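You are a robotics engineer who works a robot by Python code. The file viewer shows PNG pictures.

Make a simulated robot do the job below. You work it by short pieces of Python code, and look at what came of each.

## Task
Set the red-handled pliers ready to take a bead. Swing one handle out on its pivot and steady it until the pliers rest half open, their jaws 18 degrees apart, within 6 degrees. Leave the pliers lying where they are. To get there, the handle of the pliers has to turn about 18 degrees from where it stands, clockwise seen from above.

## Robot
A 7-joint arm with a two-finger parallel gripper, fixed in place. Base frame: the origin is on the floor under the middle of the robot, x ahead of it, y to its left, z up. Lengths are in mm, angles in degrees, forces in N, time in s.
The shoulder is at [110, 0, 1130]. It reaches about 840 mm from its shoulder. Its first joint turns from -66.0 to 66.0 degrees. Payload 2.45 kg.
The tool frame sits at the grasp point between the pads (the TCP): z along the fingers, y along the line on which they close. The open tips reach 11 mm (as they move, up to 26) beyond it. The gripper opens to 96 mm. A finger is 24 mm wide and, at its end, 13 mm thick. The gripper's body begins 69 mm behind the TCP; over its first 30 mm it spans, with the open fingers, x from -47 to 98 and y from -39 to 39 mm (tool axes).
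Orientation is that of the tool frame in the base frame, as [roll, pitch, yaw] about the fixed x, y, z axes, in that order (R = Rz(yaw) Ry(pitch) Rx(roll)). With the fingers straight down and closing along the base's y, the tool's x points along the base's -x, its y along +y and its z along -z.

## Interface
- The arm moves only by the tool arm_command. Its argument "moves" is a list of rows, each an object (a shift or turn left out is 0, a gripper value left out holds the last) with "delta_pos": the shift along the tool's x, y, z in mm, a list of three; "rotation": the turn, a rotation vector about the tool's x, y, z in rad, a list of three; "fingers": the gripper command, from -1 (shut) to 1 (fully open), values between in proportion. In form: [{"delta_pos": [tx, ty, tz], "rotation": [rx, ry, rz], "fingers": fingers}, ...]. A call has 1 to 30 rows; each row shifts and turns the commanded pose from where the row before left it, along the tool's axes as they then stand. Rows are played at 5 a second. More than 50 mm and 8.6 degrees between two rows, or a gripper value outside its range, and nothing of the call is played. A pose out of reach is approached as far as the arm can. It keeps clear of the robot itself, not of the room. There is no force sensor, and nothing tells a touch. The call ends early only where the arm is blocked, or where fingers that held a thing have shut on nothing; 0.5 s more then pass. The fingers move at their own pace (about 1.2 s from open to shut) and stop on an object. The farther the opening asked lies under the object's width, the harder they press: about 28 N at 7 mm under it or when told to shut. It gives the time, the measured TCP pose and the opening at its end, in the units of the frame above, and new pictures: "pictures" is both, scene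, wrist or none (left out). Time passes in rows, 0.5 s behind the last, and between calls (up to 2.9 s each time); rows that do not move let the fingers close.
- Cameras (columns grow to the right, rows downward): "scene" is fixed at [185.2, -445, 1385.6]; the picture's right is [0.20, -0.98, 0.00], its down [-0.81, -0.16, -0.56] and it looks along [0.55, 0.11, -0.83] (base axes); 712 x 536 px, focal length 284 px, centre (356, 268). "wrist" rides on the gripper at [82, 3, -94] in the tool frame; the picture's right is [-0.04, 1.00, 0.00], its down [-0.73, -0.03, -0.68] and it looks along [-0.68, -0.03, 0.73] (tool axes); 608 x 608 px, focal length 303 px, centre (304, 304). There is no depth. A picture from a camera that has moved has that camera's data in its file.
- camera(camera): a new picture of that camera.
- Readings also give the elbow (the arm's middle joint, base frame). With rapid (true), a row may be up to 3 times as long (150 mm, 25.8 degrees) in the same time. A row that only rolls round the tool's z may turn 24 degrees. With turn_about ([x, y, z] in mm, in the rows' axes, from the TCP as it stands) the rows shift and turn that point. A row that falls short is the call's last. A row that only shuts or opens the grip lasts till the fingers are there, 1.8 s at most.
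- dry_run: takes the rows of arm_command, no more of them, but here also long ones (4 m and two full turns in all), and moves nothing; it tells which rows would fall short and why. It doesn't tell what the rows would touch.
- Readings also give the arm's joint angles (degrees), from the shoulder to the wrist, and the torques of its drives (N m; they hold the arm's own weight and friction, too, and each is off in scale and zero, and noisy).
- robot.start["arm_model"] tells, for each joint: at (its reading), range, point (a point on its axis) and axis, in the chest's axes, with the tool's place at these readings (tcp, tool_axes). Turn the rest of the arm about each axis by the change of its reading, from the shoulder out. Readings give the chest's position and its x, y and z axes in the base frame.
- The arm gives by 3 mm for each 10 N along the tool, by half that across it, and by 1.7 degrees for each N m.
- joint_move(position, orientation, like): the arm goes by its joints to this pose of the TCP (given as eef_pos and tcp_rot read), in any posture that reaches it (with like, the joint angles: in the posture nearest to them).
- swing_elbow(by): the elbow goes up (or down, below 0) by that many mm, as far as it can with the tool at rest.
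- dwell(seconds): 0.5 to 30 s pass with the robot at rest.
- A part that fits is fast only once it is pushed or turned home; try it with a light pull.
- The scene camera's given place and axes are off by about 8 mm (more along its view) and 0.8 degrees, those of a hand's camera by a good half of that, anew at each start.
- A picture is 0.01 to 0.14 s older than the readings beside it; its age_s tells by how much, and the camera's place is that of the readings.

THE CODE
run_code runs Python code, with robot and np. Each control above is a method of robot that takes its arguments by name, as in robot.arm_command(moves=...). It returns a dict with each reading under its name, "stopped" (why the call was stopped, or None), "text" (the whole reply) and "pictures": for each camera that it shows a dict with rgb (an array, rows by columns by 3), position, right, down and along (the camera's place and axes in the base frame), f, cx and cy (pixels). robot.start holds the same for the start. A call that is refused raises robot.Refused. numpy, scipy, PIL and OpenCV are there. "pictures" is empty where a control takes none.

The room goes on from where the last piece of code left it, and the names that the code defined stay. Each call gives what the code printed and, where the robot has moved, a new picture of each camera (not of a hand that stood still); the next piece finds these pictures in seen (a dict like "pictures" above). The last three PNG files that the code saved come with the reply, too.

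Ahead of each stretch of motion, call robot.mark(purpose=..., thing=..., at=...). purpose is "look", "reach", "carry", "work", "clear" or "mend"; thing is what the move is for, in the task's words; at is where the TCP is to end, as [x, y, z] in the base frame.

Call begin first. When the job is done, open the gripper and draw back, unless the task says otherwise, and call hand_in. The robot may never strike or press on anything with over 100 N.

Request:
begin()

```text
The code runs in /workdir/runs/start0.
t: 0.0
eef_pos: [312.3, -370.4, 1100.6]
tcp_rot: [179.9, -0.1, 180.0]
finger_gap: 95.8
joint angles: [47.5, 21.9, -17.9, 94.4, 7.3, 64.8, -67.3]
joint torques: [0.85, -8.05, -0.76, -5.78, 0.03, -0.1, 0.08]
elbow: [202.3, -113.5, 1416.0]
chest position: [109.8, 1.1, 1129.7]
chest axes: [[1.0, -0.0002, 0.0], [0.0002, 1.0, 0.0], [0.0, 0.0, 1.0]]
at 0 s; pictures: scene, wrist
```

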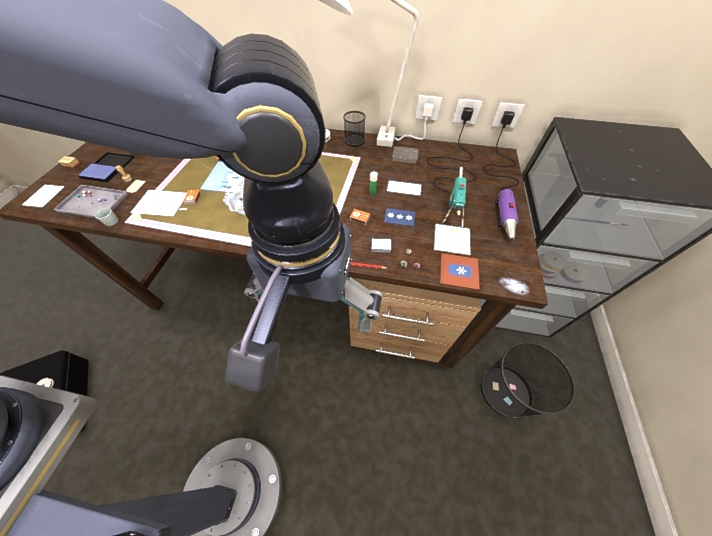

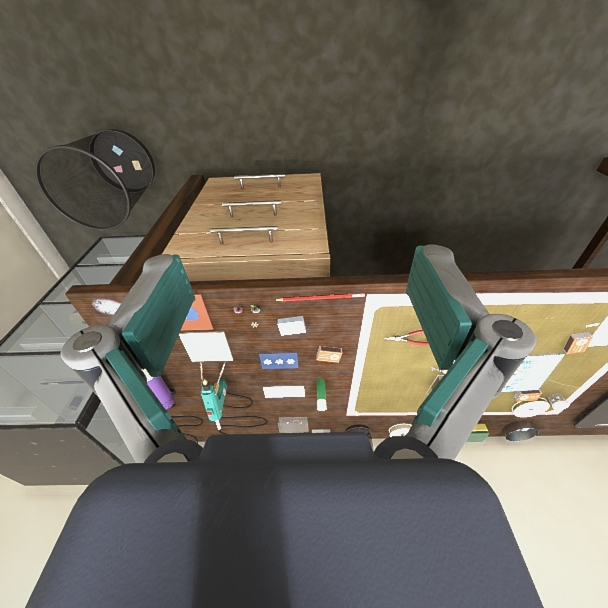

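```python
from PIL import Image
import cv2
s=robot.start
for k,v in s.items():
    if k!='pictures': print(k,v)
for c,p in s['pictures'].items():
    print(c,{k:v for k,v in p.items() if k!='rgb'})
def crop(p,box,sc,name):
    im=Image.fromarray(p['rgb']).crop(box)
    im=im.resize((im.width*sc,im.height*sc),Image.BICUBIC); im.save(name)
crop(s['pictures']['wrist'],(330,270,608,450),4,'a.png')
crop(s['pictures']['scene'],(100,120,460,320),3,'b.png')
```

```text
stopped None
text t: 0.0
eef_pos: [312.3, -370.4, 1100.6]
tcp_rot: [179.9, -0.1, 180.0]
finger_gap: 95.8
joint angles: [47.5, 21.9, -17.9, 94.4, 7.3, 64.8, -67.3]
joint torques: [0.85, -8.05, -0.76, -5.78, 0.03, -0.1, 0.08]
elbow: [202.3, -113.5, 1416.0]
chest position: [109.8, 1.1, 1129.7]
chest axes: [[1.0, -0.0002, 0.0], [0.0002, 1.0, 0.0], [0.0, 0.0, 1.0]]
t 0.0
eef_pos [312.3, -370.4, 1100.6]
tcp_rot [179.9, -0.1, 180.0]
finger_gap 95.8
joint angles [47.5, 21.9, -17.9, 94.4, 7.3, 64.8, -67.3]
joint torques [0.85, -8.05, -0.76, -5.78, 0.03, -0.1, 0.08]
elbow [202.3, -113.5, 1416.0]
chest position [109.8, 1.1, 1129.7]
chest axes [[1.0, -0.0002, 0.0], [0.0002, 1.0, 0.0], [0.0, 0.0, 1.0]]
arm_model {'at': [47.51, 21.9, -17.93, 94.42, 7.28, 64.82, -67.32], 'range': [[-64.0, 64.0], [-84.0, 118.0], [-147.0, 147.0], [2.0, 147.0], [-164.0, 164.0], [-115.0, 115.0], [-172.0, 172.0]], 'point': [[0.0, 0.0, -116.0], [0.0, 0.0, 0.0], [24.4, -26.6, 89.7], [91.5, -112.5, 289.3], [132.5, -201.5, 273.7], [203.0, -370.5, 187.7], [203.0, -370.5, 122.7]], 'axis': [[0.0, 0.0, -1.0], [0.7374, 0.6754, 0.0], [0.2519, -0.275, 0.9279], [0.8945, 0.432, -0.1148], [0.3488, -0.8351, -0.4253], [0.9227, 0.3854, -0.0001], [0.0, -0.0002, -1.0]], 'slides': [False, False, False, False, False, False, False], 'tcp': [203.0, -370.6, -28.9], 'tool_axes':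 [[-1.0, 0.0001, 0.0], [0.0001, 1.0, -0.0002], [0.0, -0.0002, -1.0]]}
scene {'position': array([ 185.2, -445. , 1385.6]), 'right': array([ 0.1951, -0.9808,  0.    ]), 'down': array([-0.8136, -0.1618, -0.5585]), 'along': array([ 0.5477,  0.1089, -0.8295]), 'f': 284.1, 'cx': 356.0, 'cy': 268.0, 'age_s': 0.095}
wrist {'position': array([ 230.9, -367.8, 1193.7]), 'right': array([ 0.0399,  0.9992, -0.0015]), 'down': array([ 0.733 , -0.0282,  0.6797]), 'along': array([ 0.6791, -0.0282, -0.7336]), 'f': 302.7, 'cx': 304.0, 'cy': 304.0, 'age_s': 0.102}
at 0 s; pictures: a.png, b.png
```

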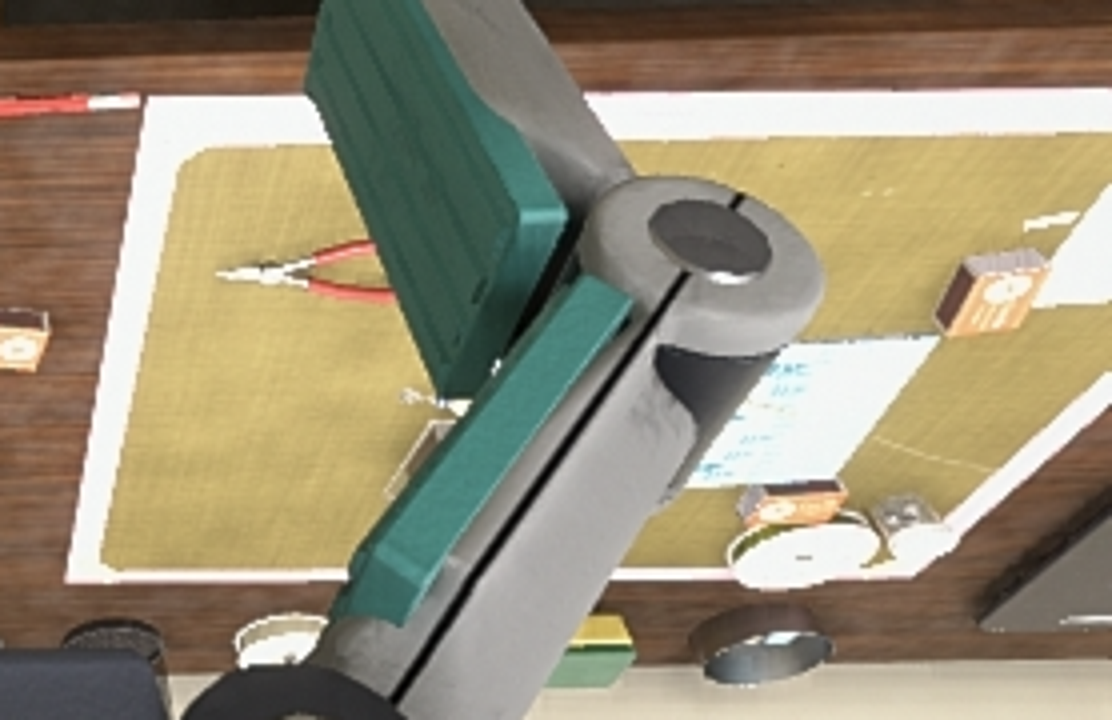

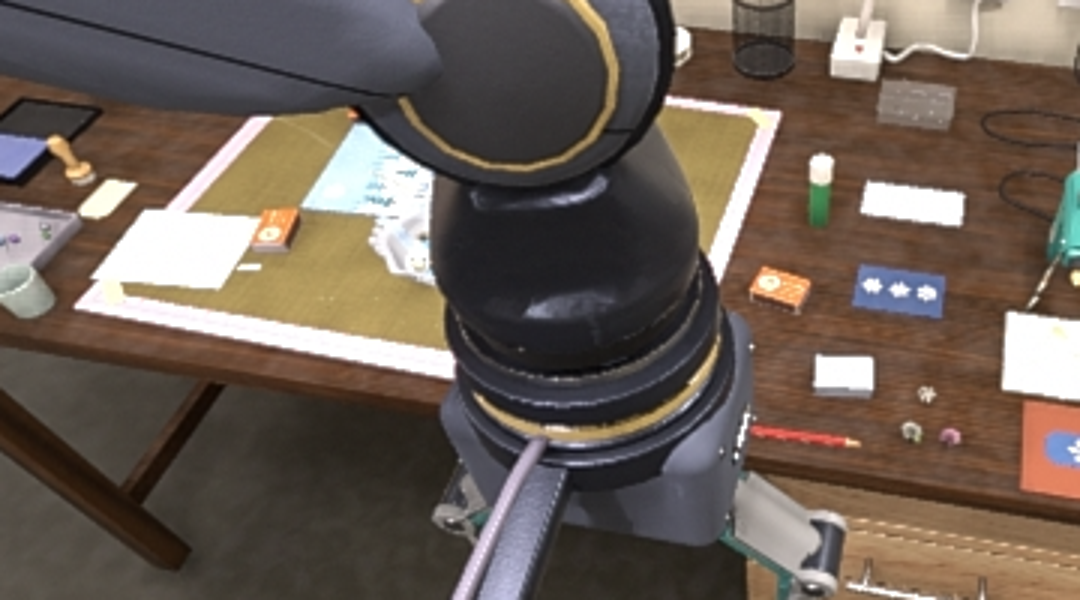

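```python
from scipy.spatial.transform import Rotation as Rot
def ray(p,u,v):
    d=np.array(p['along'])+np.array(p['right'])*(u-p['cx'])/p['f']+np.array(p['down'])*(v-p['cy'])/p['f']
    return np.array(p['position']),d/np.linalg.norm(d)
def tri(obs):
    A=np.zeros((3,3));b=np.zeros(3);R=[]
    for p,u,v in obs:
        o,d=ray(p,u,v);M=np.eye(3)-np.outer(d,d);A+=M;b+=M@o;R.append((o,M))
    x=np.linalg.solve(A,b)
    return x.round(1),[round(float(np.linalg.norm(M@(x-o))),1) for o,M in R]
def onz(p,u,v,z):
    o,d=ray(p,u,v);return o+d*(z-o[2])/d[2]
def proj(p,X):
    d=np.array(X)-p['position'];w=d@p['along']
    return np.array([p['cx']+p['f']*(d@p['right'])/w,p['cy']+p['f']*(d@p['down'])/w]).T
W0=s['pictures']['wrist'];S0=s['pictures']['scene']
for a,b in [((346.5,415.2),(360,157.3)),((279,361),(400,217)),((67,291),(547,304)),((276,300),(386.5,267.5)),((254.5,324.5),(408.7,251.5)),((593,325),(183,209)),((283.5,392),(404.5,188))]:
    print(tri([(W0,*a),(S0,*b)]))
for z in (740,760):
    print([onz(W0,u,v,z).round() for u,v in [(384.5,338.5),(398,338.5),(423,331.5),(427,344)]])
```

```text
(array([1052.6, -283.5,  775.2]), [3.6, 3.6])
(array([ 807.7, -453.6,  761.7]), [4.0, 4.0])
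(array([ 605.6, -861. ,  729.6]), [0.8, 0.8])
(array([ 619.6, -440.2,  757.5]), [2.6, 2.6])
(array([ 685.2, -492.6,  758. ]), [3.5, 3.5])
(array([684.7, 175.6, 788.2]), [1.6, 1.6])
(array([ 930.7, -453.4,  769.7]), [4.1, 4.1])
[array([ 765., -206.,  740.]), array([ 766., -175.,  740.]), array([ 745., -124.,  740.]), array([ 789., -104.,  740.])]
[array([ 742., -213.,  760.]), array([ 743., -184.,  760.]), array([ 722., -134.,  760.]), array([ 764., -116.,  760.])]
at 0 s; pictures: none, as the robot has not moved
```

```python
cur=dict(s)
def pose(r=None):
    r=r or cur
    return np.array(r['eef_pos'],float),Rot.from_euler('xyz',r['tcp_rot'],degrees=True)
def ori(xdir_deg,tilt=0,tiltdir=0):
    # tool x heading, fingers tilt outward toward heading tiltdir
    a=np.radians(xdir_deg);x=np.array([np.cos(a),np.sin(a),0]);z=np.array([0,0,-1.]);y=np.cross(z,x)
    R=Rot.from_matrix(np.c_[x,y,z])
    t=np.radians(tiltdir);h=np.array([np.cos(t),np.sin(t),0]);ax=np.cross(z,h)
    return Rot.from_rotvec(ax*np.radians(tilt))*R
def row(p0,R0,p1,R1,f=None):
    r={'delta_pos':[float(v) for v in R0.inv().apply(np.array(p1)-p0)],'rotation':[float(v) for v in (R0.inv()*R1).as_rotvec()]}
    if f is not None:r['fingers']=float(f)
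    return r
p0,R0=pose()
for xd,t,td in [(270,0,0),(270,10,-10),(270,15,-10),(270,20,-10),(270,30,-80),(180,15,-10)]:
    r=robot.dry_run(moves=[row(p0,R0,[745,-125,785],ori(xd,t,td))])
    print(xd,t,td,r['text'])
```

```text
270 0 0 would fall short: row 1 (row 1: the arm is stretched; short by 50.0 mm and 8.0 degrees; no clear posture reaches the last pose from here; it does with the tool turned by [0.0, -30.0, 0.0] degrees about the base axes)
270 10 -10 every row is in reach
270 15 -10 every row is in reach
270 20 -10 every row is in reach
270 30 -80 would fall short: row 1 (row 1: the arm is stretched; short by 20.0 mm and 3.0 degrees; no clear posture reaches the last pose from here; it does with the tool turned by [-1.0, -26.0, 15.0] degrees about the base axes)
180 15 -10 every row is in reach
at 0 s; pictures: scene, wrist
```

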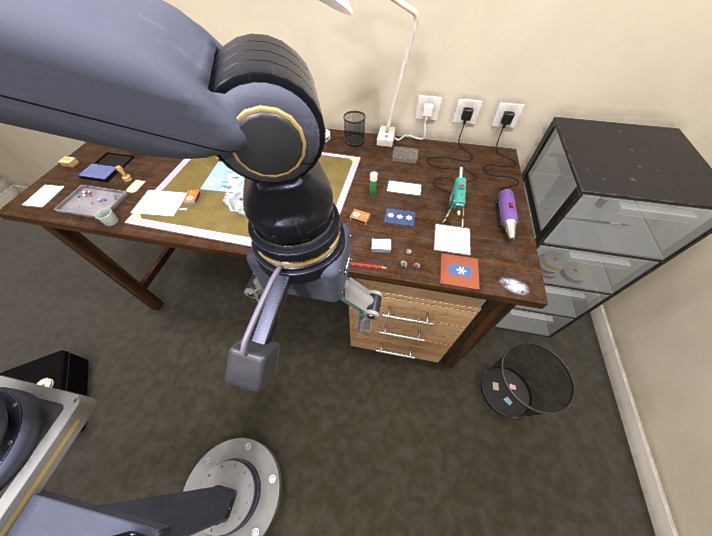

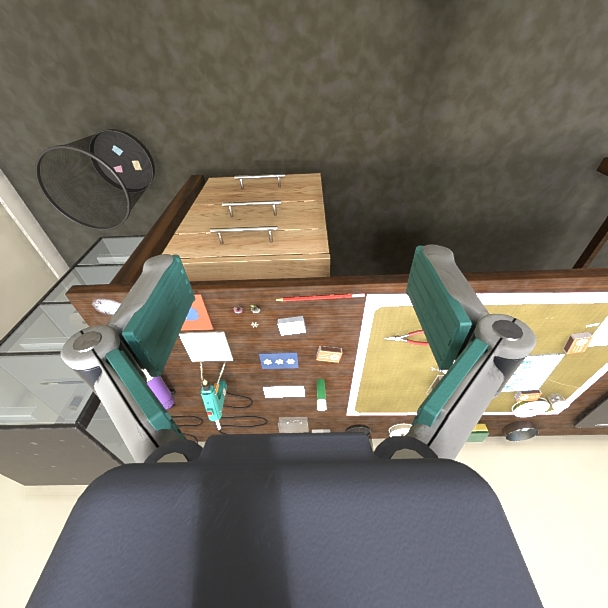

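```python
cmd_p,cmd_R=pose(); cmd_f=1.0
def path(p0,R0,p1,R1,n,f0=None,f1=None,ease=True):
    p1=np.array(p1,float);rv=(R0.inv()*R1).as_rotvec();rows=[];pp,RR=p0,R0
    for i in range(1,n+1):
        t=i/n
        if ease:t=t*t*(3-2*t)
        p=p0+(p1-p0)*t;R=R0*Rot.from_rotvec(rv*t)
        rows.append(row(pp,RR,p,R,None if f1 is None else f0+(f1-f0)*t));pp,RR=p,R
    return rows
def go(p1,R1,n,f=None,pictures='both'):
    global cmd_p,cmd_R,cur,cmd_f
    rows=path(cmd_p,cmd_R,p1,R1,n)
    if f is not None:
        for r_ in rows:r_['fingers']=float(f)
    cur=robot.arm_command(moves=rows,pictures=pictures)
    cmd_p,cmd_R=np.array(p1,float),R1
    if f is not None:cmd_f=f
    print(cur['text']);return cur
robot.mark(purpose='reach',thing='red-handled pliers',at=[715,-175,860])
r1=go([715,-175,860],ori(270,10,-5),19)
```

```text
t: 4.3
eef_pos: [717.7, -174.9, 859.8]
tcp_rot: [-170.2, -1.0, -90.1]
finger_gap: 95.8
joint angles: [19.9, 75.3, 9.1, 42.4, -8.3, 53.0, -103.8]
joint torques: [0.98, -14.06, 0.52, -5.78, 0.01, -0.45, 0.13]
elbow: [412.7, -103.2, 1185.1]
joints allow a turn about the tool's z of: [300.0, -80.0]
chest position: [109.8, 1.1, 1129.7]
chest axes: [[1.0, 0.0, 0.0], [0.0, 1.0, 0.0], [0.0, 0.0, 1.0]]
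at 4 s; pictures: scene, wrist
```

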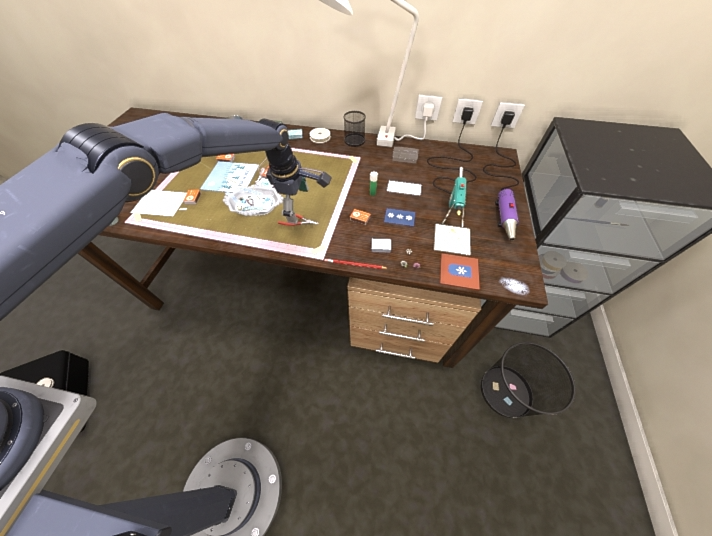

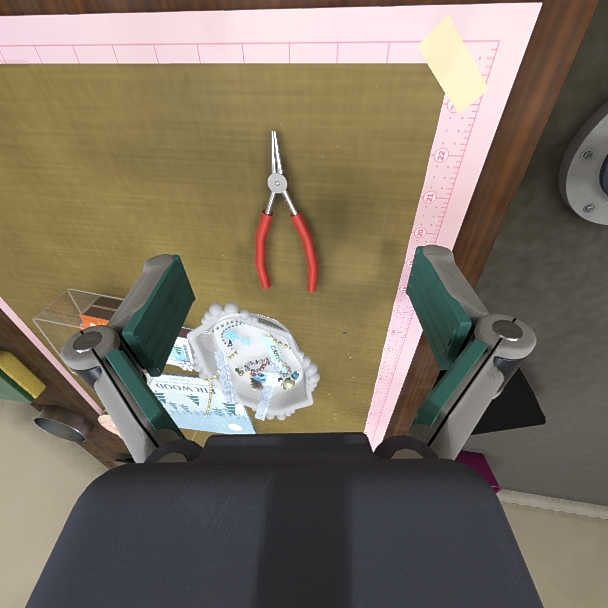

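```python
W1=seen['wrist'];S1=seen['scene']
print({k:v for k,v in W1.items() if k!='rgb'})
crop(W1,(220,115,350,305),6,'a.png')
crop(S1,(260,195,340,245),12,'b.png')
crop(W0,(360,285,440,365),12,'c.png')
```

```text
{'position': array([ 699.4, -254.4,  952.2]), 'right': array([-0.9843,  0.0386, -0.1723]), 'down': array([-0.0867,  0.7447,  0.6618]), 'along': array([ 0.1538,  0.6662, -0.7297]), 'f': 302.7, 'cx': 304.0, 'cy': 304.0, 'age_s': 0.084}
at 4 s; pictures: a.png, b.png, c.png
```

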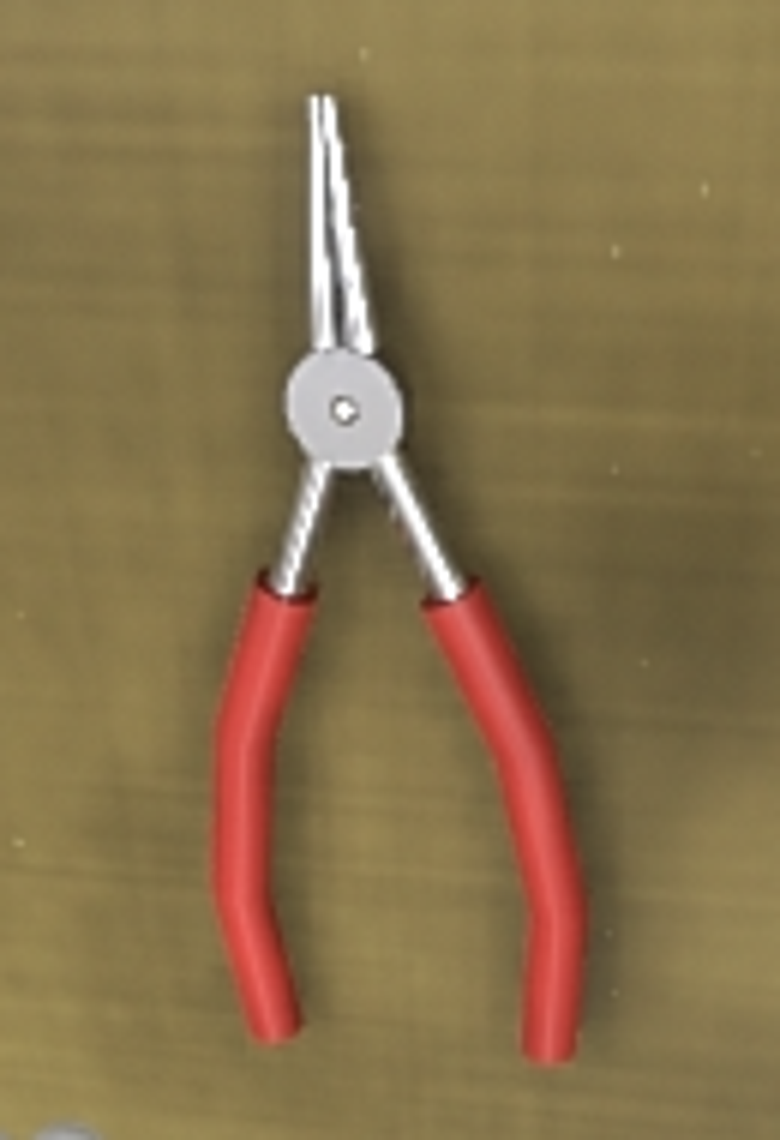

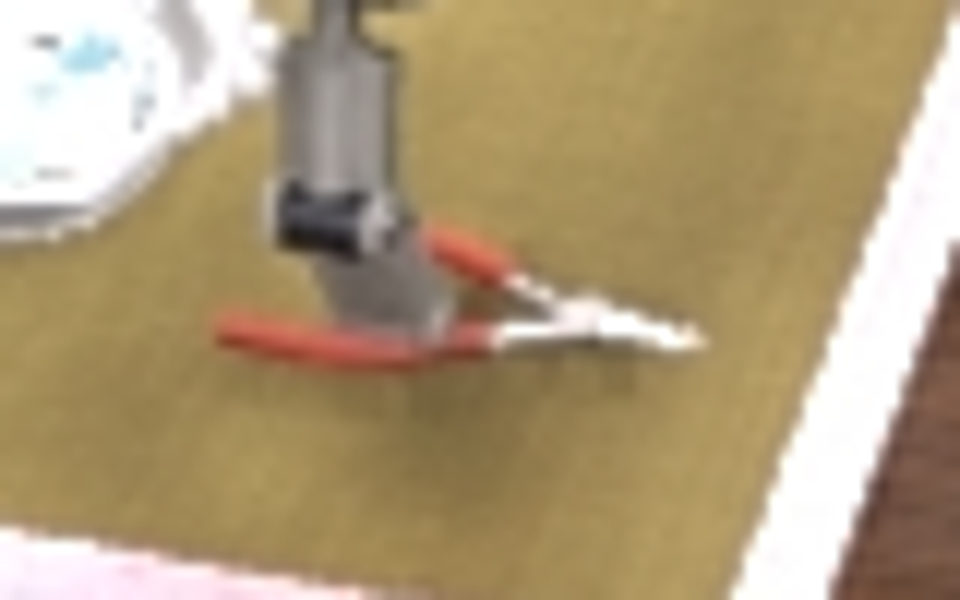

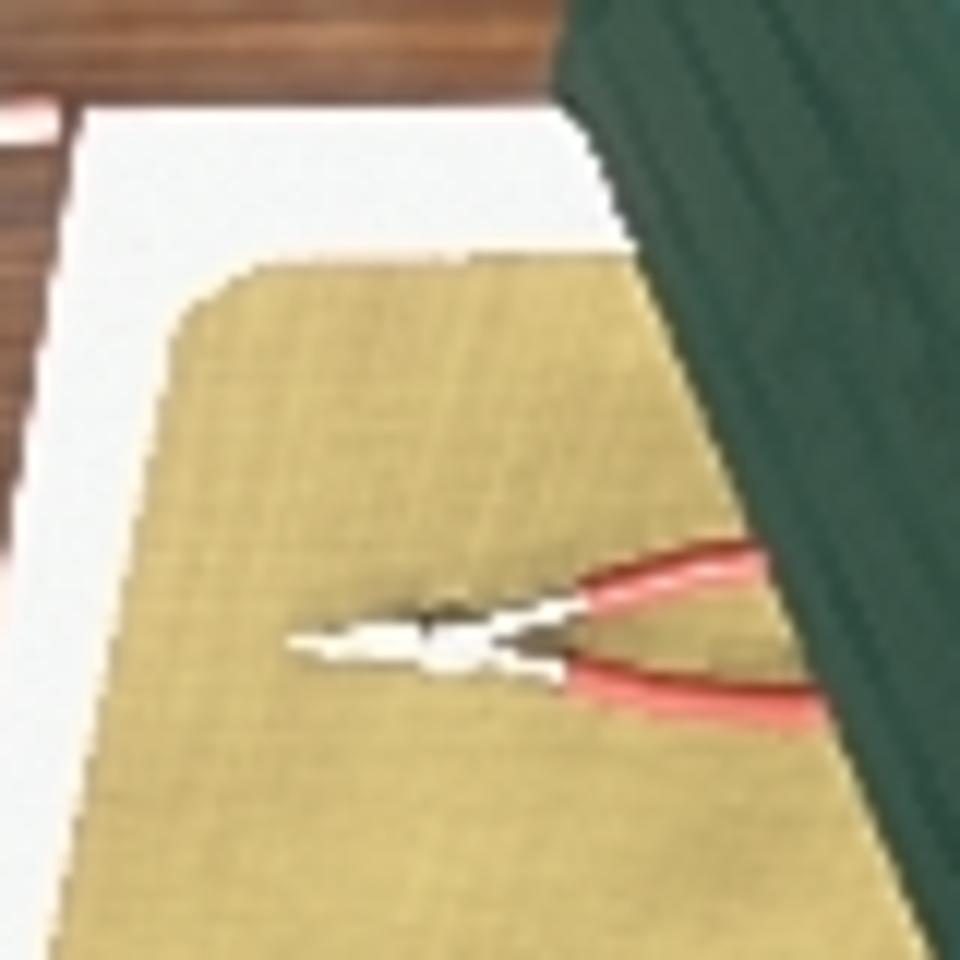

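```python
from PIL import ImageDraw
def tiles(lst,name,h=12,sc=12,cols=4):
    n=len(lst);rows=(n+cols-1)//cols;S=2*h*sc
    out=Image.new('RGB',(cols*(S+6),rows*(S+6)),'white')
    for i,(p,u,v) in enumerate(lst):
        u0,v0=int(round(u))-h,int(round(v))-h
        im=Image.fromarray(p['rgb']).crop((u0,v0,u0+2*h,v0+2*h)).resize((S,S),Image.BICUBIC)
        d=ImageDraw.Draw(im);x,y=(u-u0)*sc,(v-v0)*sc
        d.line([x-8,y,x+8,y],fill='cyan');d.line([x,y-8,x,y+8],fill='cyan');d.text((3,3),f'{i}: {u:.1f},{v:.1f}',fill='cyan')
        out.paste(im,((i%cols)*(S+6),(i//cols)*(S+6)))
    out.save(name)
tiles([(W0,366.8,293.8),(W1,542,3),(S1,324,260),(W0,346.5,415.2),(S1,360,157.3),(W0,67,291),(S1,547,304),(W0,254.5,324.5),(S1,408.7,251.5),(W0,233,361),(S1,436.5,224.5),(W0,213,329.5),(S1,442,254.5),(W0,191,361),(S1,470,228),(W1,345,333)],'a.png')
crop(W1,(110,240,220,390),7,'b.png')
crop(W1,(390,235,500,385),7,'c.png')
```

```text
at 4 s; pictures: a.png, b.png, c.png
```

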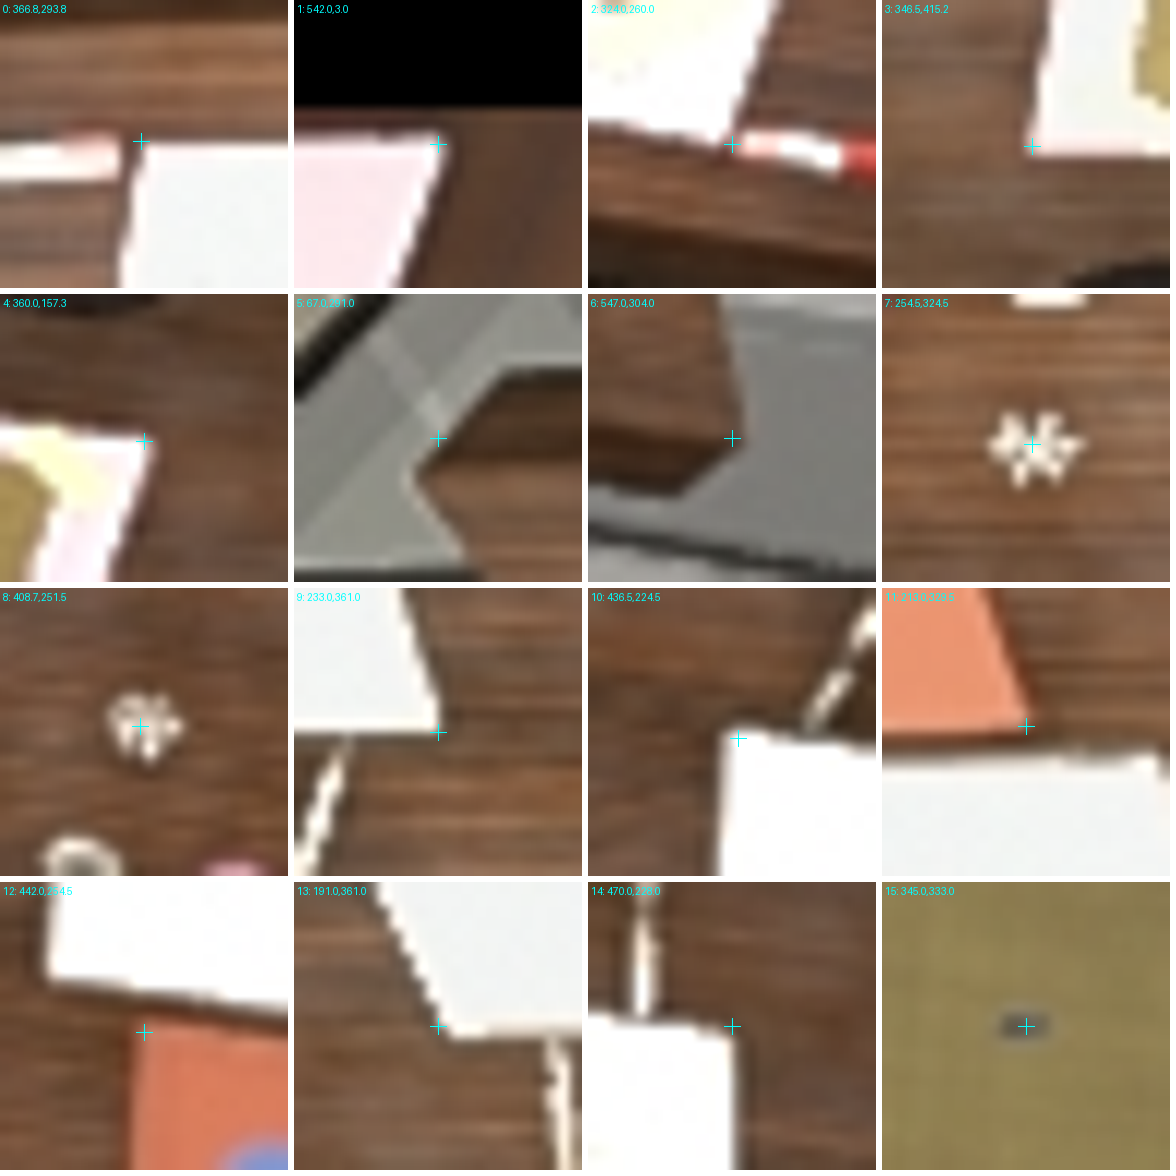

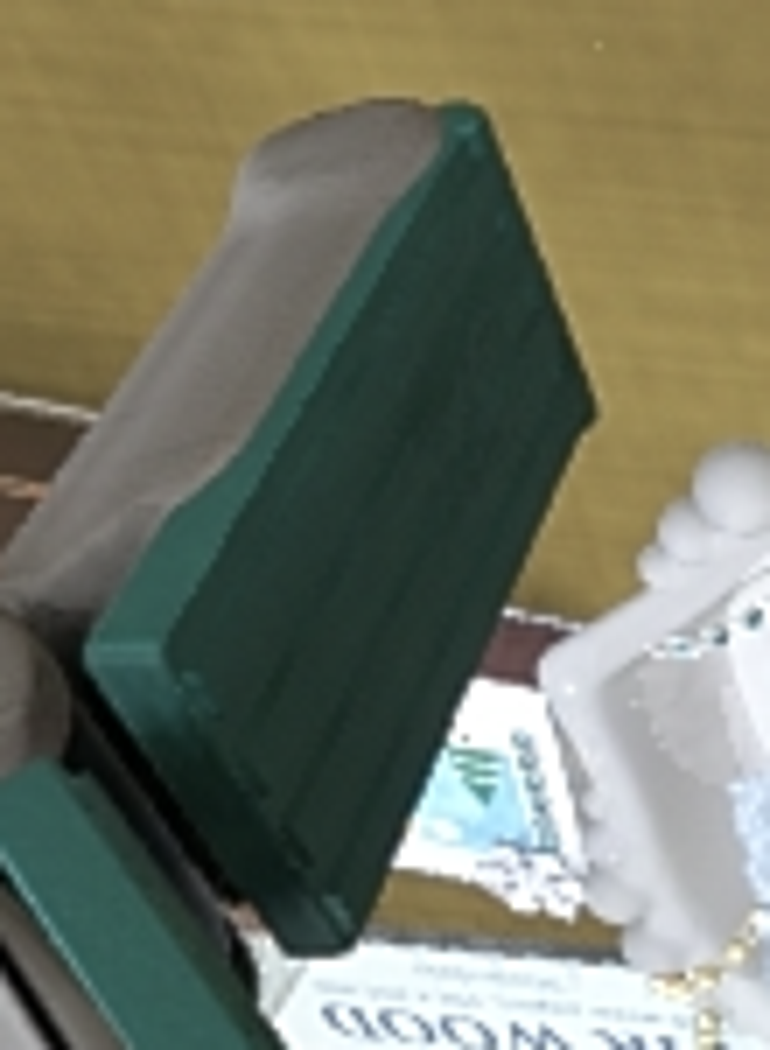

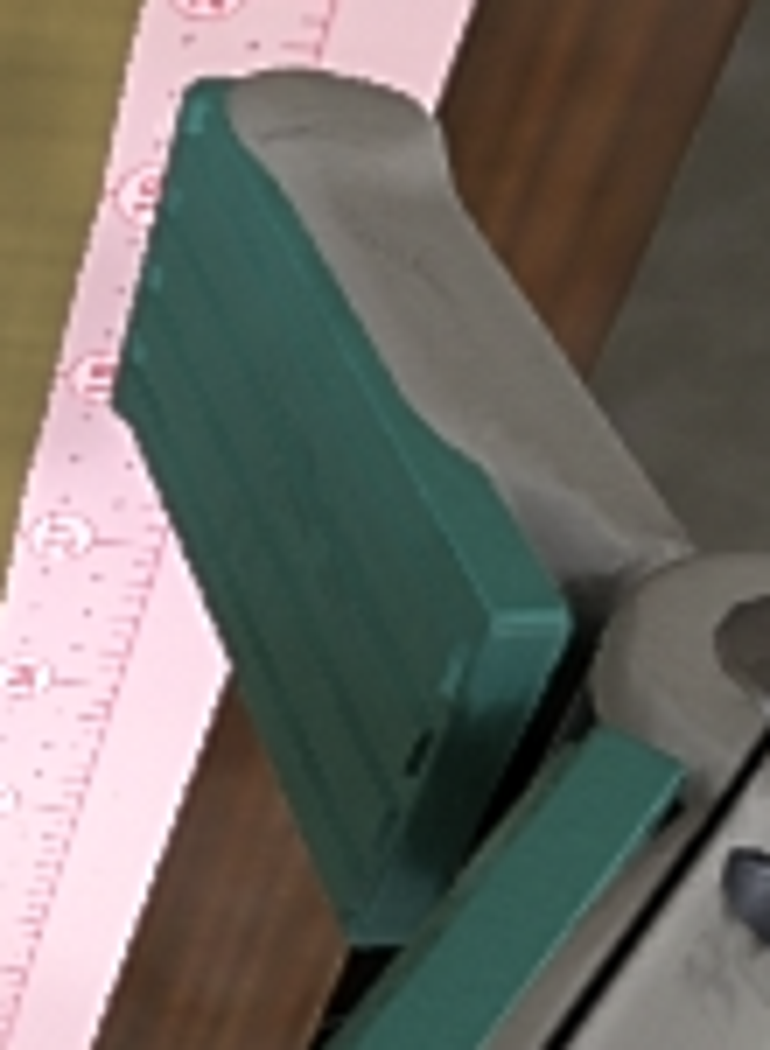

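```python
from scipy.optimize import least_squares
def fix(p,e):
    M=np.c_[p['right'],p['down'],p['along']]
    U,_,Vt=np.linalg.svd(M);M=U@Vt
    M2=M@Rot.from_rotvec(np.radians(e[3:6])).as_matrix()
    q=dict(p);q['position']=p['position']+M@e[:3];q['right'],q['down'],q['along']=M2.T
    return q
def totool(p,r):
    P,R=pose(r);q=dict(p);q['position']=R.inv().apply(p['position']-P)
    for k in('right','down','along'):q[k]=R.inv().apply(p[k])
    return q
for a in (totool(W0,s),totool(W1,r1)):print({k:np.round(a[k],4) for k in('position','right','down','along')})
WT=totool(W1,r1)
cams={'W0':W0,'W1':W1,'S':S1}
# name:(height class, {cam:(u,v)})
pts={'mc':('t',{'W0':(367.1,294),'W1':(542.8,2.2),'S':(323.4,260.1)}),
'mf':('t',{'W0':(346.2,415.8),'S':(360.8,157.1)}),
'tc':('t',{'W0':(64.8,293.8),'S':(548.2,304.4)}),
'sf':('t',{'W0':(254.7,324.9),'S':(409,251.4)}),
'p1':('t',{'W0':(233.3,361),'S':(435.2,224)}),
'p2':('t',{'W0':(213.1,329.8),'S':(441.3,253.2)}),
'p3':('t',{'W0':(191.8,361.9),'S':(470,228.3)}),
'tip':('p',{'W0':(383.9,338.6),'W1':(273.5,130.8),'S':(318.9,223.5)}),
'piv':('v',{'W0':(397.7,338.9),'W1':(277.4,183.3),'S':(308.3,221.0)}),
'n0':('p',{'W0':(408.6,334.8),'W1':(295.2,213.2),'S':(301.4,223.1)}),
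'f0':('p',{'W0':(407.3,341.1),'W1':(268,212.6),'S':(302.1,217.9)}),
'n3':('p',{'W1':(311.5,290.5),'S':(278.2,222.5)}),
}
pads=[((1,-1,0),(179.3,255.4)),((-1,-1,0),(195.4,299.3)),((1,-1,1),(133.3,333.6)),((-1,-1,1),(160.7,375)),((1,1,0),(416.6,247)),((-1,1,0),(406,292.9)),((1,1,1),(460,323.6)),((-1,1,1),(440.3,369.6))]
def BA(verbose=True):
    names=list(pts);wn=[c for c in cams if c[0]=='W']
    X0=[tri([(cams[c],*uv) for c,uv in pts[n][1].items()])[0] for n in names]
    x0=np.r_[np.zeros(12),760,11.5,11,-35,np.ravel(X0),np.zeros(6*len(wn))]
    def C(x):
        E=x[-6*len(wn):].reshape(-1,6)
        return {c:(fix(fix(p,x[:6]),E[wn.index(c)]) if c[0]=='W' else fix(p,x[6:12])) for c,p in cams.items()}
    def res(x):
        r=list(x[:3]/3)+list(x[3:6]/.4)+list(x[6:9]/np.array([6,6,10]))+list(x[9:12]/.7)
        r+=list((x[-6*len(wn):].reshape(-1,6)/np.array([.4,.4,.4,.1,.1,.1])).ravel())
        cc=C(x);zt=x[12]
        for i,n in enumerate(names):
            X=x[16+3*i:19+3*i];h=pts[n][0]
            if h:r.append((X[2]-zt-{'t':-1,'m':0,'p':4.5,'v':9}[h])/{'t':1.5,'m':.3,'p':1,'v':2}[h])
            for c,uv in pts[n][1].items():r+=list((proj(cc[c],X)-uv)/.4)
        wt=fix(WT,x[:6])
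        for (a,b,c),uv in pads:r+=list((proj(wt,[a*x[13],b*47.9,x[14+c]])-uv)/1.0)
        r+=[(x[13]-11.5)/1,(x[14]-10.5)/1]
        return np.array(r)
    o=least_squares(res,x0);x=o.x;sd=np.sqrt(np.diag(np.linalg.inv(o.jac.T@o.jac)))
    P={n:x[16+3*i:19+3*i] for i,n in enumerate(names)}
    if verbose:
        print('cost',o.cost,len(o.fun)-len(x));print(x[:16].round(2));print(sd[:16].round(2))
        for n in names:
            if n[0]!='_':print(n,P[n].round(1))
    return x,C(x),P
x,CC,P=BA()
```

```text
{'position': array([ 81.5624,   2.7622, -92.9531]), 'right': array([-0.0399,  0.9992,  0.0032]), 'down': array([-0.7318, -0.027 , -0.681 ]), 'along': array([-0.6804, -0.0295,  0.7324])}
{'position': array([ 81.1323,   2.4075, -92.7613]), 'right': array([-0.0399,  0.9992,  0.0016]), 'down': array([-0.7329, -0.0281, -0.6798]), 'along': array([-0.6791, -0.0282,  0.7335])}
cost 26.27714427590773 48
[ 3.2000e+00  2.9800e+00  3.0500e+00  4.6000e-01  7.0000e-02  1.2000e-01
 -2.1400e+00 -1.1100e+00 -1.2100e+00  4.0000e-01 -3.3000e-01  8.0000e-02
  7.4514e+02  1.1390e+01  1.0460e+01 -3.1450e+01]
[0.33 0.76 0.78 0.16 0.13 0.13 3.95 3.56 2.16 0.26 0.26 0.2  2.27 0.17
 0.94 1.01]
mc [ 623.2 -257.7  744.9]
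mf [1110.4 -271.5  744. ]
tc [ 600.3 -847.5  743.3]
sf [ 701.2 -489.3  744.2]
p1 [ 822.9 -559.   744.8]
p2 [ 711.9 -581.   744.8]
p3 [ 824.6 -661.8  744.1]
tip [ 751.9 -208.1  749.3]
piv [ 751.7 -177.6  752.3]
n0 [ 741.4 -155.7  749.7]
f0 [ 761.7 -155.1  749.8]
n3 [731.2 -85.5 749.8]
at 4 s; pictures: none, as the robot has not moved
```

```python
np.set_printoptions(suppress=True,linewidth=150)
def rect(p,z,name=None,xr=(690,820),yr=(-220,-40),sc=6):
    # top view: right=+x, up=+y
    xs=xr[0]+(np.arange((xr[1]-xr[0])*sc)+.5)/sc;ys=yr[1]-(np.arange((yr[1]-yr[0])*sc)+.5)/sc
    XX,YY=np.meshgrid(xs,ys);uv=proj(p,np.c_[XX.ravel(),YY.ravel(),np.full(XX.size,z)])-.5
    im=cv2.remap(p['rgb'],uv[:,0].reshape(XX.shape).astype('f4'),uv[:,1].reshape(XX.shape).astype('f4'),cv2.INTER_CUBIC)
    if name:
        I=Image.fromarray(im);d=ImageDraw.Draw(I,'RGBA')
        for a in range(xr[0],xr[1],10):d.line([(a-xr[0])*sc,0,(a-xr[0])*sc,I.height],fill=(0,255,255,60));d.text(((a-xr[0])*sc+2,2),str(a),fill='cyan')
        for a in range(yr[0],yr[1],10):d.line([0,(yr[1]-a)*sc,I.width,(yr[1]-a)*sc],fill=(0,255,255,60));d.text((2,(yr[1]-a)*sc-11),str(a),fill='cyan')
        I.save(name)
    return im,xs,ys
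def red(im):
    i=im.astype(float);return (i[...,0]-i[...,1])/(i[...,0]+10)>0.38
im,xs,ys=rect(CC['W1'],749.7,'a.png')
m=red(im)
for y in range(-150,-82,5):
    j=np.argmin(abs(ys-y));e=np.flatnonzero(np.diff(m[j].astype(int)));print(y,xs[e].round(1))
for t in (10,12,14,16,18):
    R=ori(270,t,0)
    r=robot.dry_run(moves=[row(cmd_p,cmd_R,[745,-110,774],R),row(np.array([745,-110,774.]),R,[762,-111,776],ori(261,t,-9))])
    print(t,r['text'])
```

```text
-150 [734.6 744.1 759.4 768.2]
-145 [732.6 741.9 761.2 770.4]
-140 [730.6 740.1 763.2 772.2]
-135 [728.9 738.1 765.4 774.1]
-130 [728.1 736.8 766.4 774.9]
-125 [727.2 735.9 767.2 775.8]
-120 [726.4 735.1 768.1 776.8]
-115 [725.6 734.2 768.9 777.6]
-110 [725.1 733.6 769.4 778.1]
-105 [725.4 733.8 769.1 777.9]
-100 [725.8 734.2 768.4 777.6]
-95 [726.1 734.6 767.9 777.1]
-90 [726.8 734.9 767.8 776.8]
-85 [727.8 734.8 769.2 775.9]
10 would fall short: row 1, 2 (row 1: the arm is stretched; short by 8.0 mm and 0.0 degrees; no clear posture reaches the last pose from here; it does with the tool turned by [-5.0, -30.0, 0.0] degrees about the base axes)
12 would fall short: row 2 (row 2: the arm is stretched; short by 12.0 mm and 6.0 degrees; no clear posture reaches the last pose from here; it does with the tool turned by [-5.0, -30.0, 0.0] degrees about the base axes)
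14 would fall short: row 2 (row 2: the arm is stretched; short by 5.0 mm and 2.0 degrees; no clear posture reaches the last pose from here; it does with the tool turned by [-5.0, -30.0, 0.0] degrees about the base axes)
16 every row is in reach
18 every row is in reach
at 4 s; pictures: scene, wrist, a.png
```

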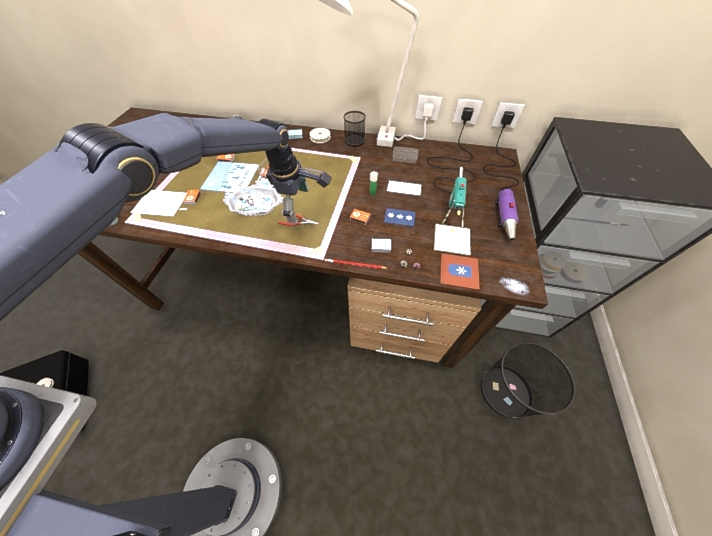

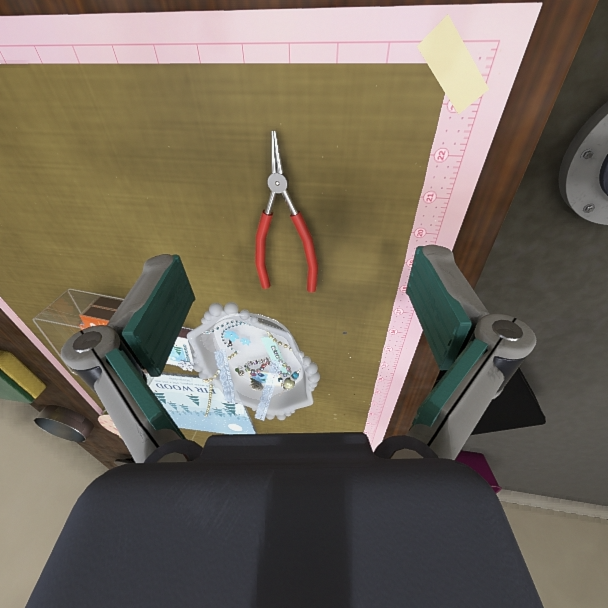

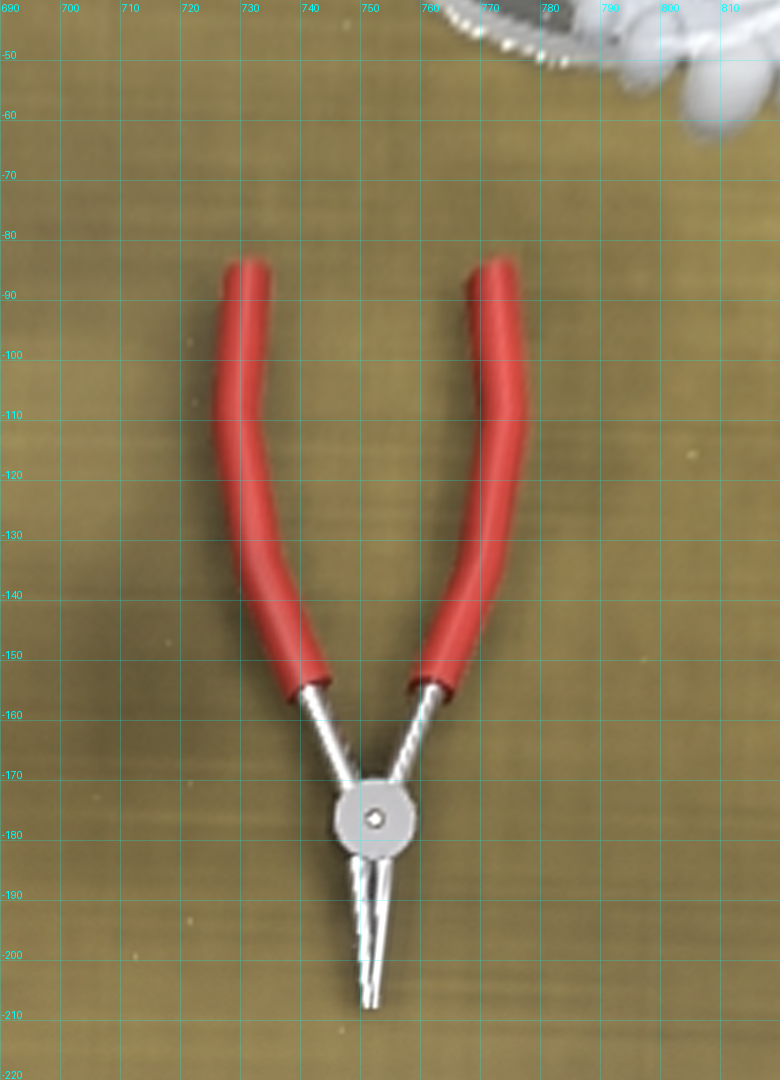

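```python
SH=np.array([110,0,1130.])
def ori2(phi,lam,rho=0):
    # closing line heading phi (far finger = tool -y), wrist leans by lam toward phi+90, far finger higher by rho
    return Rot.from_euler('z',phi,degrees=True)*Rot.from_euler('y',-rho,degrees=True)*Rot.from_euler('x',-lam,degrees=True)*ori(270)
print(ori2(30,40,2).as_matrix().round(2))
ZT=745.1;PIV=np.array([751.7,-177.6]);AX=0.1;HR=4.1
HP=np.array([[10.2,22.3],[18.4,43.5],[22.3,68.5],[20.5,92.5]])
def handle(side,th=0,n=120):
    t=np.linspace(0,3,n);h=np.c_[side*np.interp(t,range(4),HP[:,0]),np.interp(t,range(4),HP[:,1]),np.zeros(n)]
    return Rot.from_euler('z',AX-th,degrees=True).apply(h)+np.r_[PIV,ZT+HR]
TZ=25.5;FW=11.5;FT=12.5
def clear(p,R,g,side,H):
    L=R.inv().apply(H-p);lo=np.array([-FW,-g/2-FT if side>0 else g/2,-15]);hi=np.array([FW,-g/2 if side>0 else g/2+FT,TZ])
    Q=np.clip(L,lo,hi);d=np.linalg.norm(L-Q,axis=1);i=d.argmin()
    return d[i]-HR,R.apply(Q[i])+p,R.apply(L[i]-Q[i])/max(d[i],1e-6)
def place(a,R,g):  # a: lowest outer corner of the near finger
    return a-R.apply([-FW,g/2+FT,TZ])
def solve(ay,phi,lam,rho,th,h=1.2,c=0):
    R=ori2(phi,lam,rho)
    def f(v):
        p=place(np.array([v[0],ay,ZT+h]),R,v[1]);return [clear(p,R,v[1],-1,handle(-1))[0]-c,clear(p,R,v[1],1,handle(1,th))[0]-c]
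    o=least_squares(f,[PIV[0]-8,-8+th]);p=place(np.array([o.x[0],ay,ZT+h]),R,o.x[1]);return p,R,o.x[1]
for ay,phi,lam,rho,th in [(-124,36,40,1,0),(-124,30,42,2,0),(-124,25,43,2,0),(-124,25,43,2,18),(-124,22,43,2,18),(-124,25,38,2,18),(-130,22,43,2,18)]:
    p,R,g=solve(ay,phi,lam,rho,th);A=clear(p,R,g,-1,handle(-1));B=clear(p,R,g,1,handle(1,th))
    d=B[1]-A[1];d/=np.linalg.norm(d)
    print((ay,phi,lam,rho,th),p.round(1),'g',round(g,1),'wrist',np.linalg.norm(p-R.apply([0,0,216.6])-SH).round(1),'A',A[1].round(1),'B',B[1].round(1),'off',np.degrees(np.arccos([-d@A[2],d@B[2]])).round())
crop(W1,(170,290,340,430),6,'a.png');crop(S1,(210,165,300,230),11,'b.png')
```

```text
[[ 0.36 -0.87  0.34]
 [-0.67 -0.5  -0.54]
 [ 0.64 -0.03 -0.77]]
(-124, 36, 40, 1, 0) [ 747.4 -107.3  773.5] g 12.0 wrist 585.1 A [ 735.1 -121.1  750.6] B [ 770.2 -106.5  751.3] off [21. 36.]
(-124, 30, 42, 2, 0) [ 747.6 -108.1  773.6] g 11.0 wrist 593.6 A [ 735.  -120.7  750.6] B [ 770.3 -109.9  751.5] off [20. 45.]
(-124, 25, 43, 2, 0) [ 747.8 -109.   773.4] g 9.5 wrist 604.3 A [ 735.1 -120.7  750.3] B [ 769.7 -113.1  751.2] off [15. 38.]
(-124, 25, 43, 2, 18) [770.9 -98.2 774.3] g 60.5 wrist 626.3 A [ 735.1 -120.7  750.3] B [803.2 -93.9 749.6] off [ 20. 171.]
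(-124, 22, 43, 2, 18) [ 760.6 -104.6  773.8] g 35.8 wrist 623.1 A [ 735.1 -120.7  750.2] B [ 794.  -104.   751.2] off [14. 40.]
(-124, 25, 38, 2, 18) [ 761.3 -105.2  774.6] g 37.6 wrist 618.0 A [ 735.2 -121.3  750.2] B [ 795.  -101.5  751.8] off [15. 52.]
(-130, 22, 43, 2, 18) [ 760.1 -111.2  773.8] g 32.9 wrist 622.5 A [ 736.1 -126.8  750. ] B [ 792.3 -111.4  751.4] off [11. 45.]
at 4 s; pictures: a.png, b.png
```

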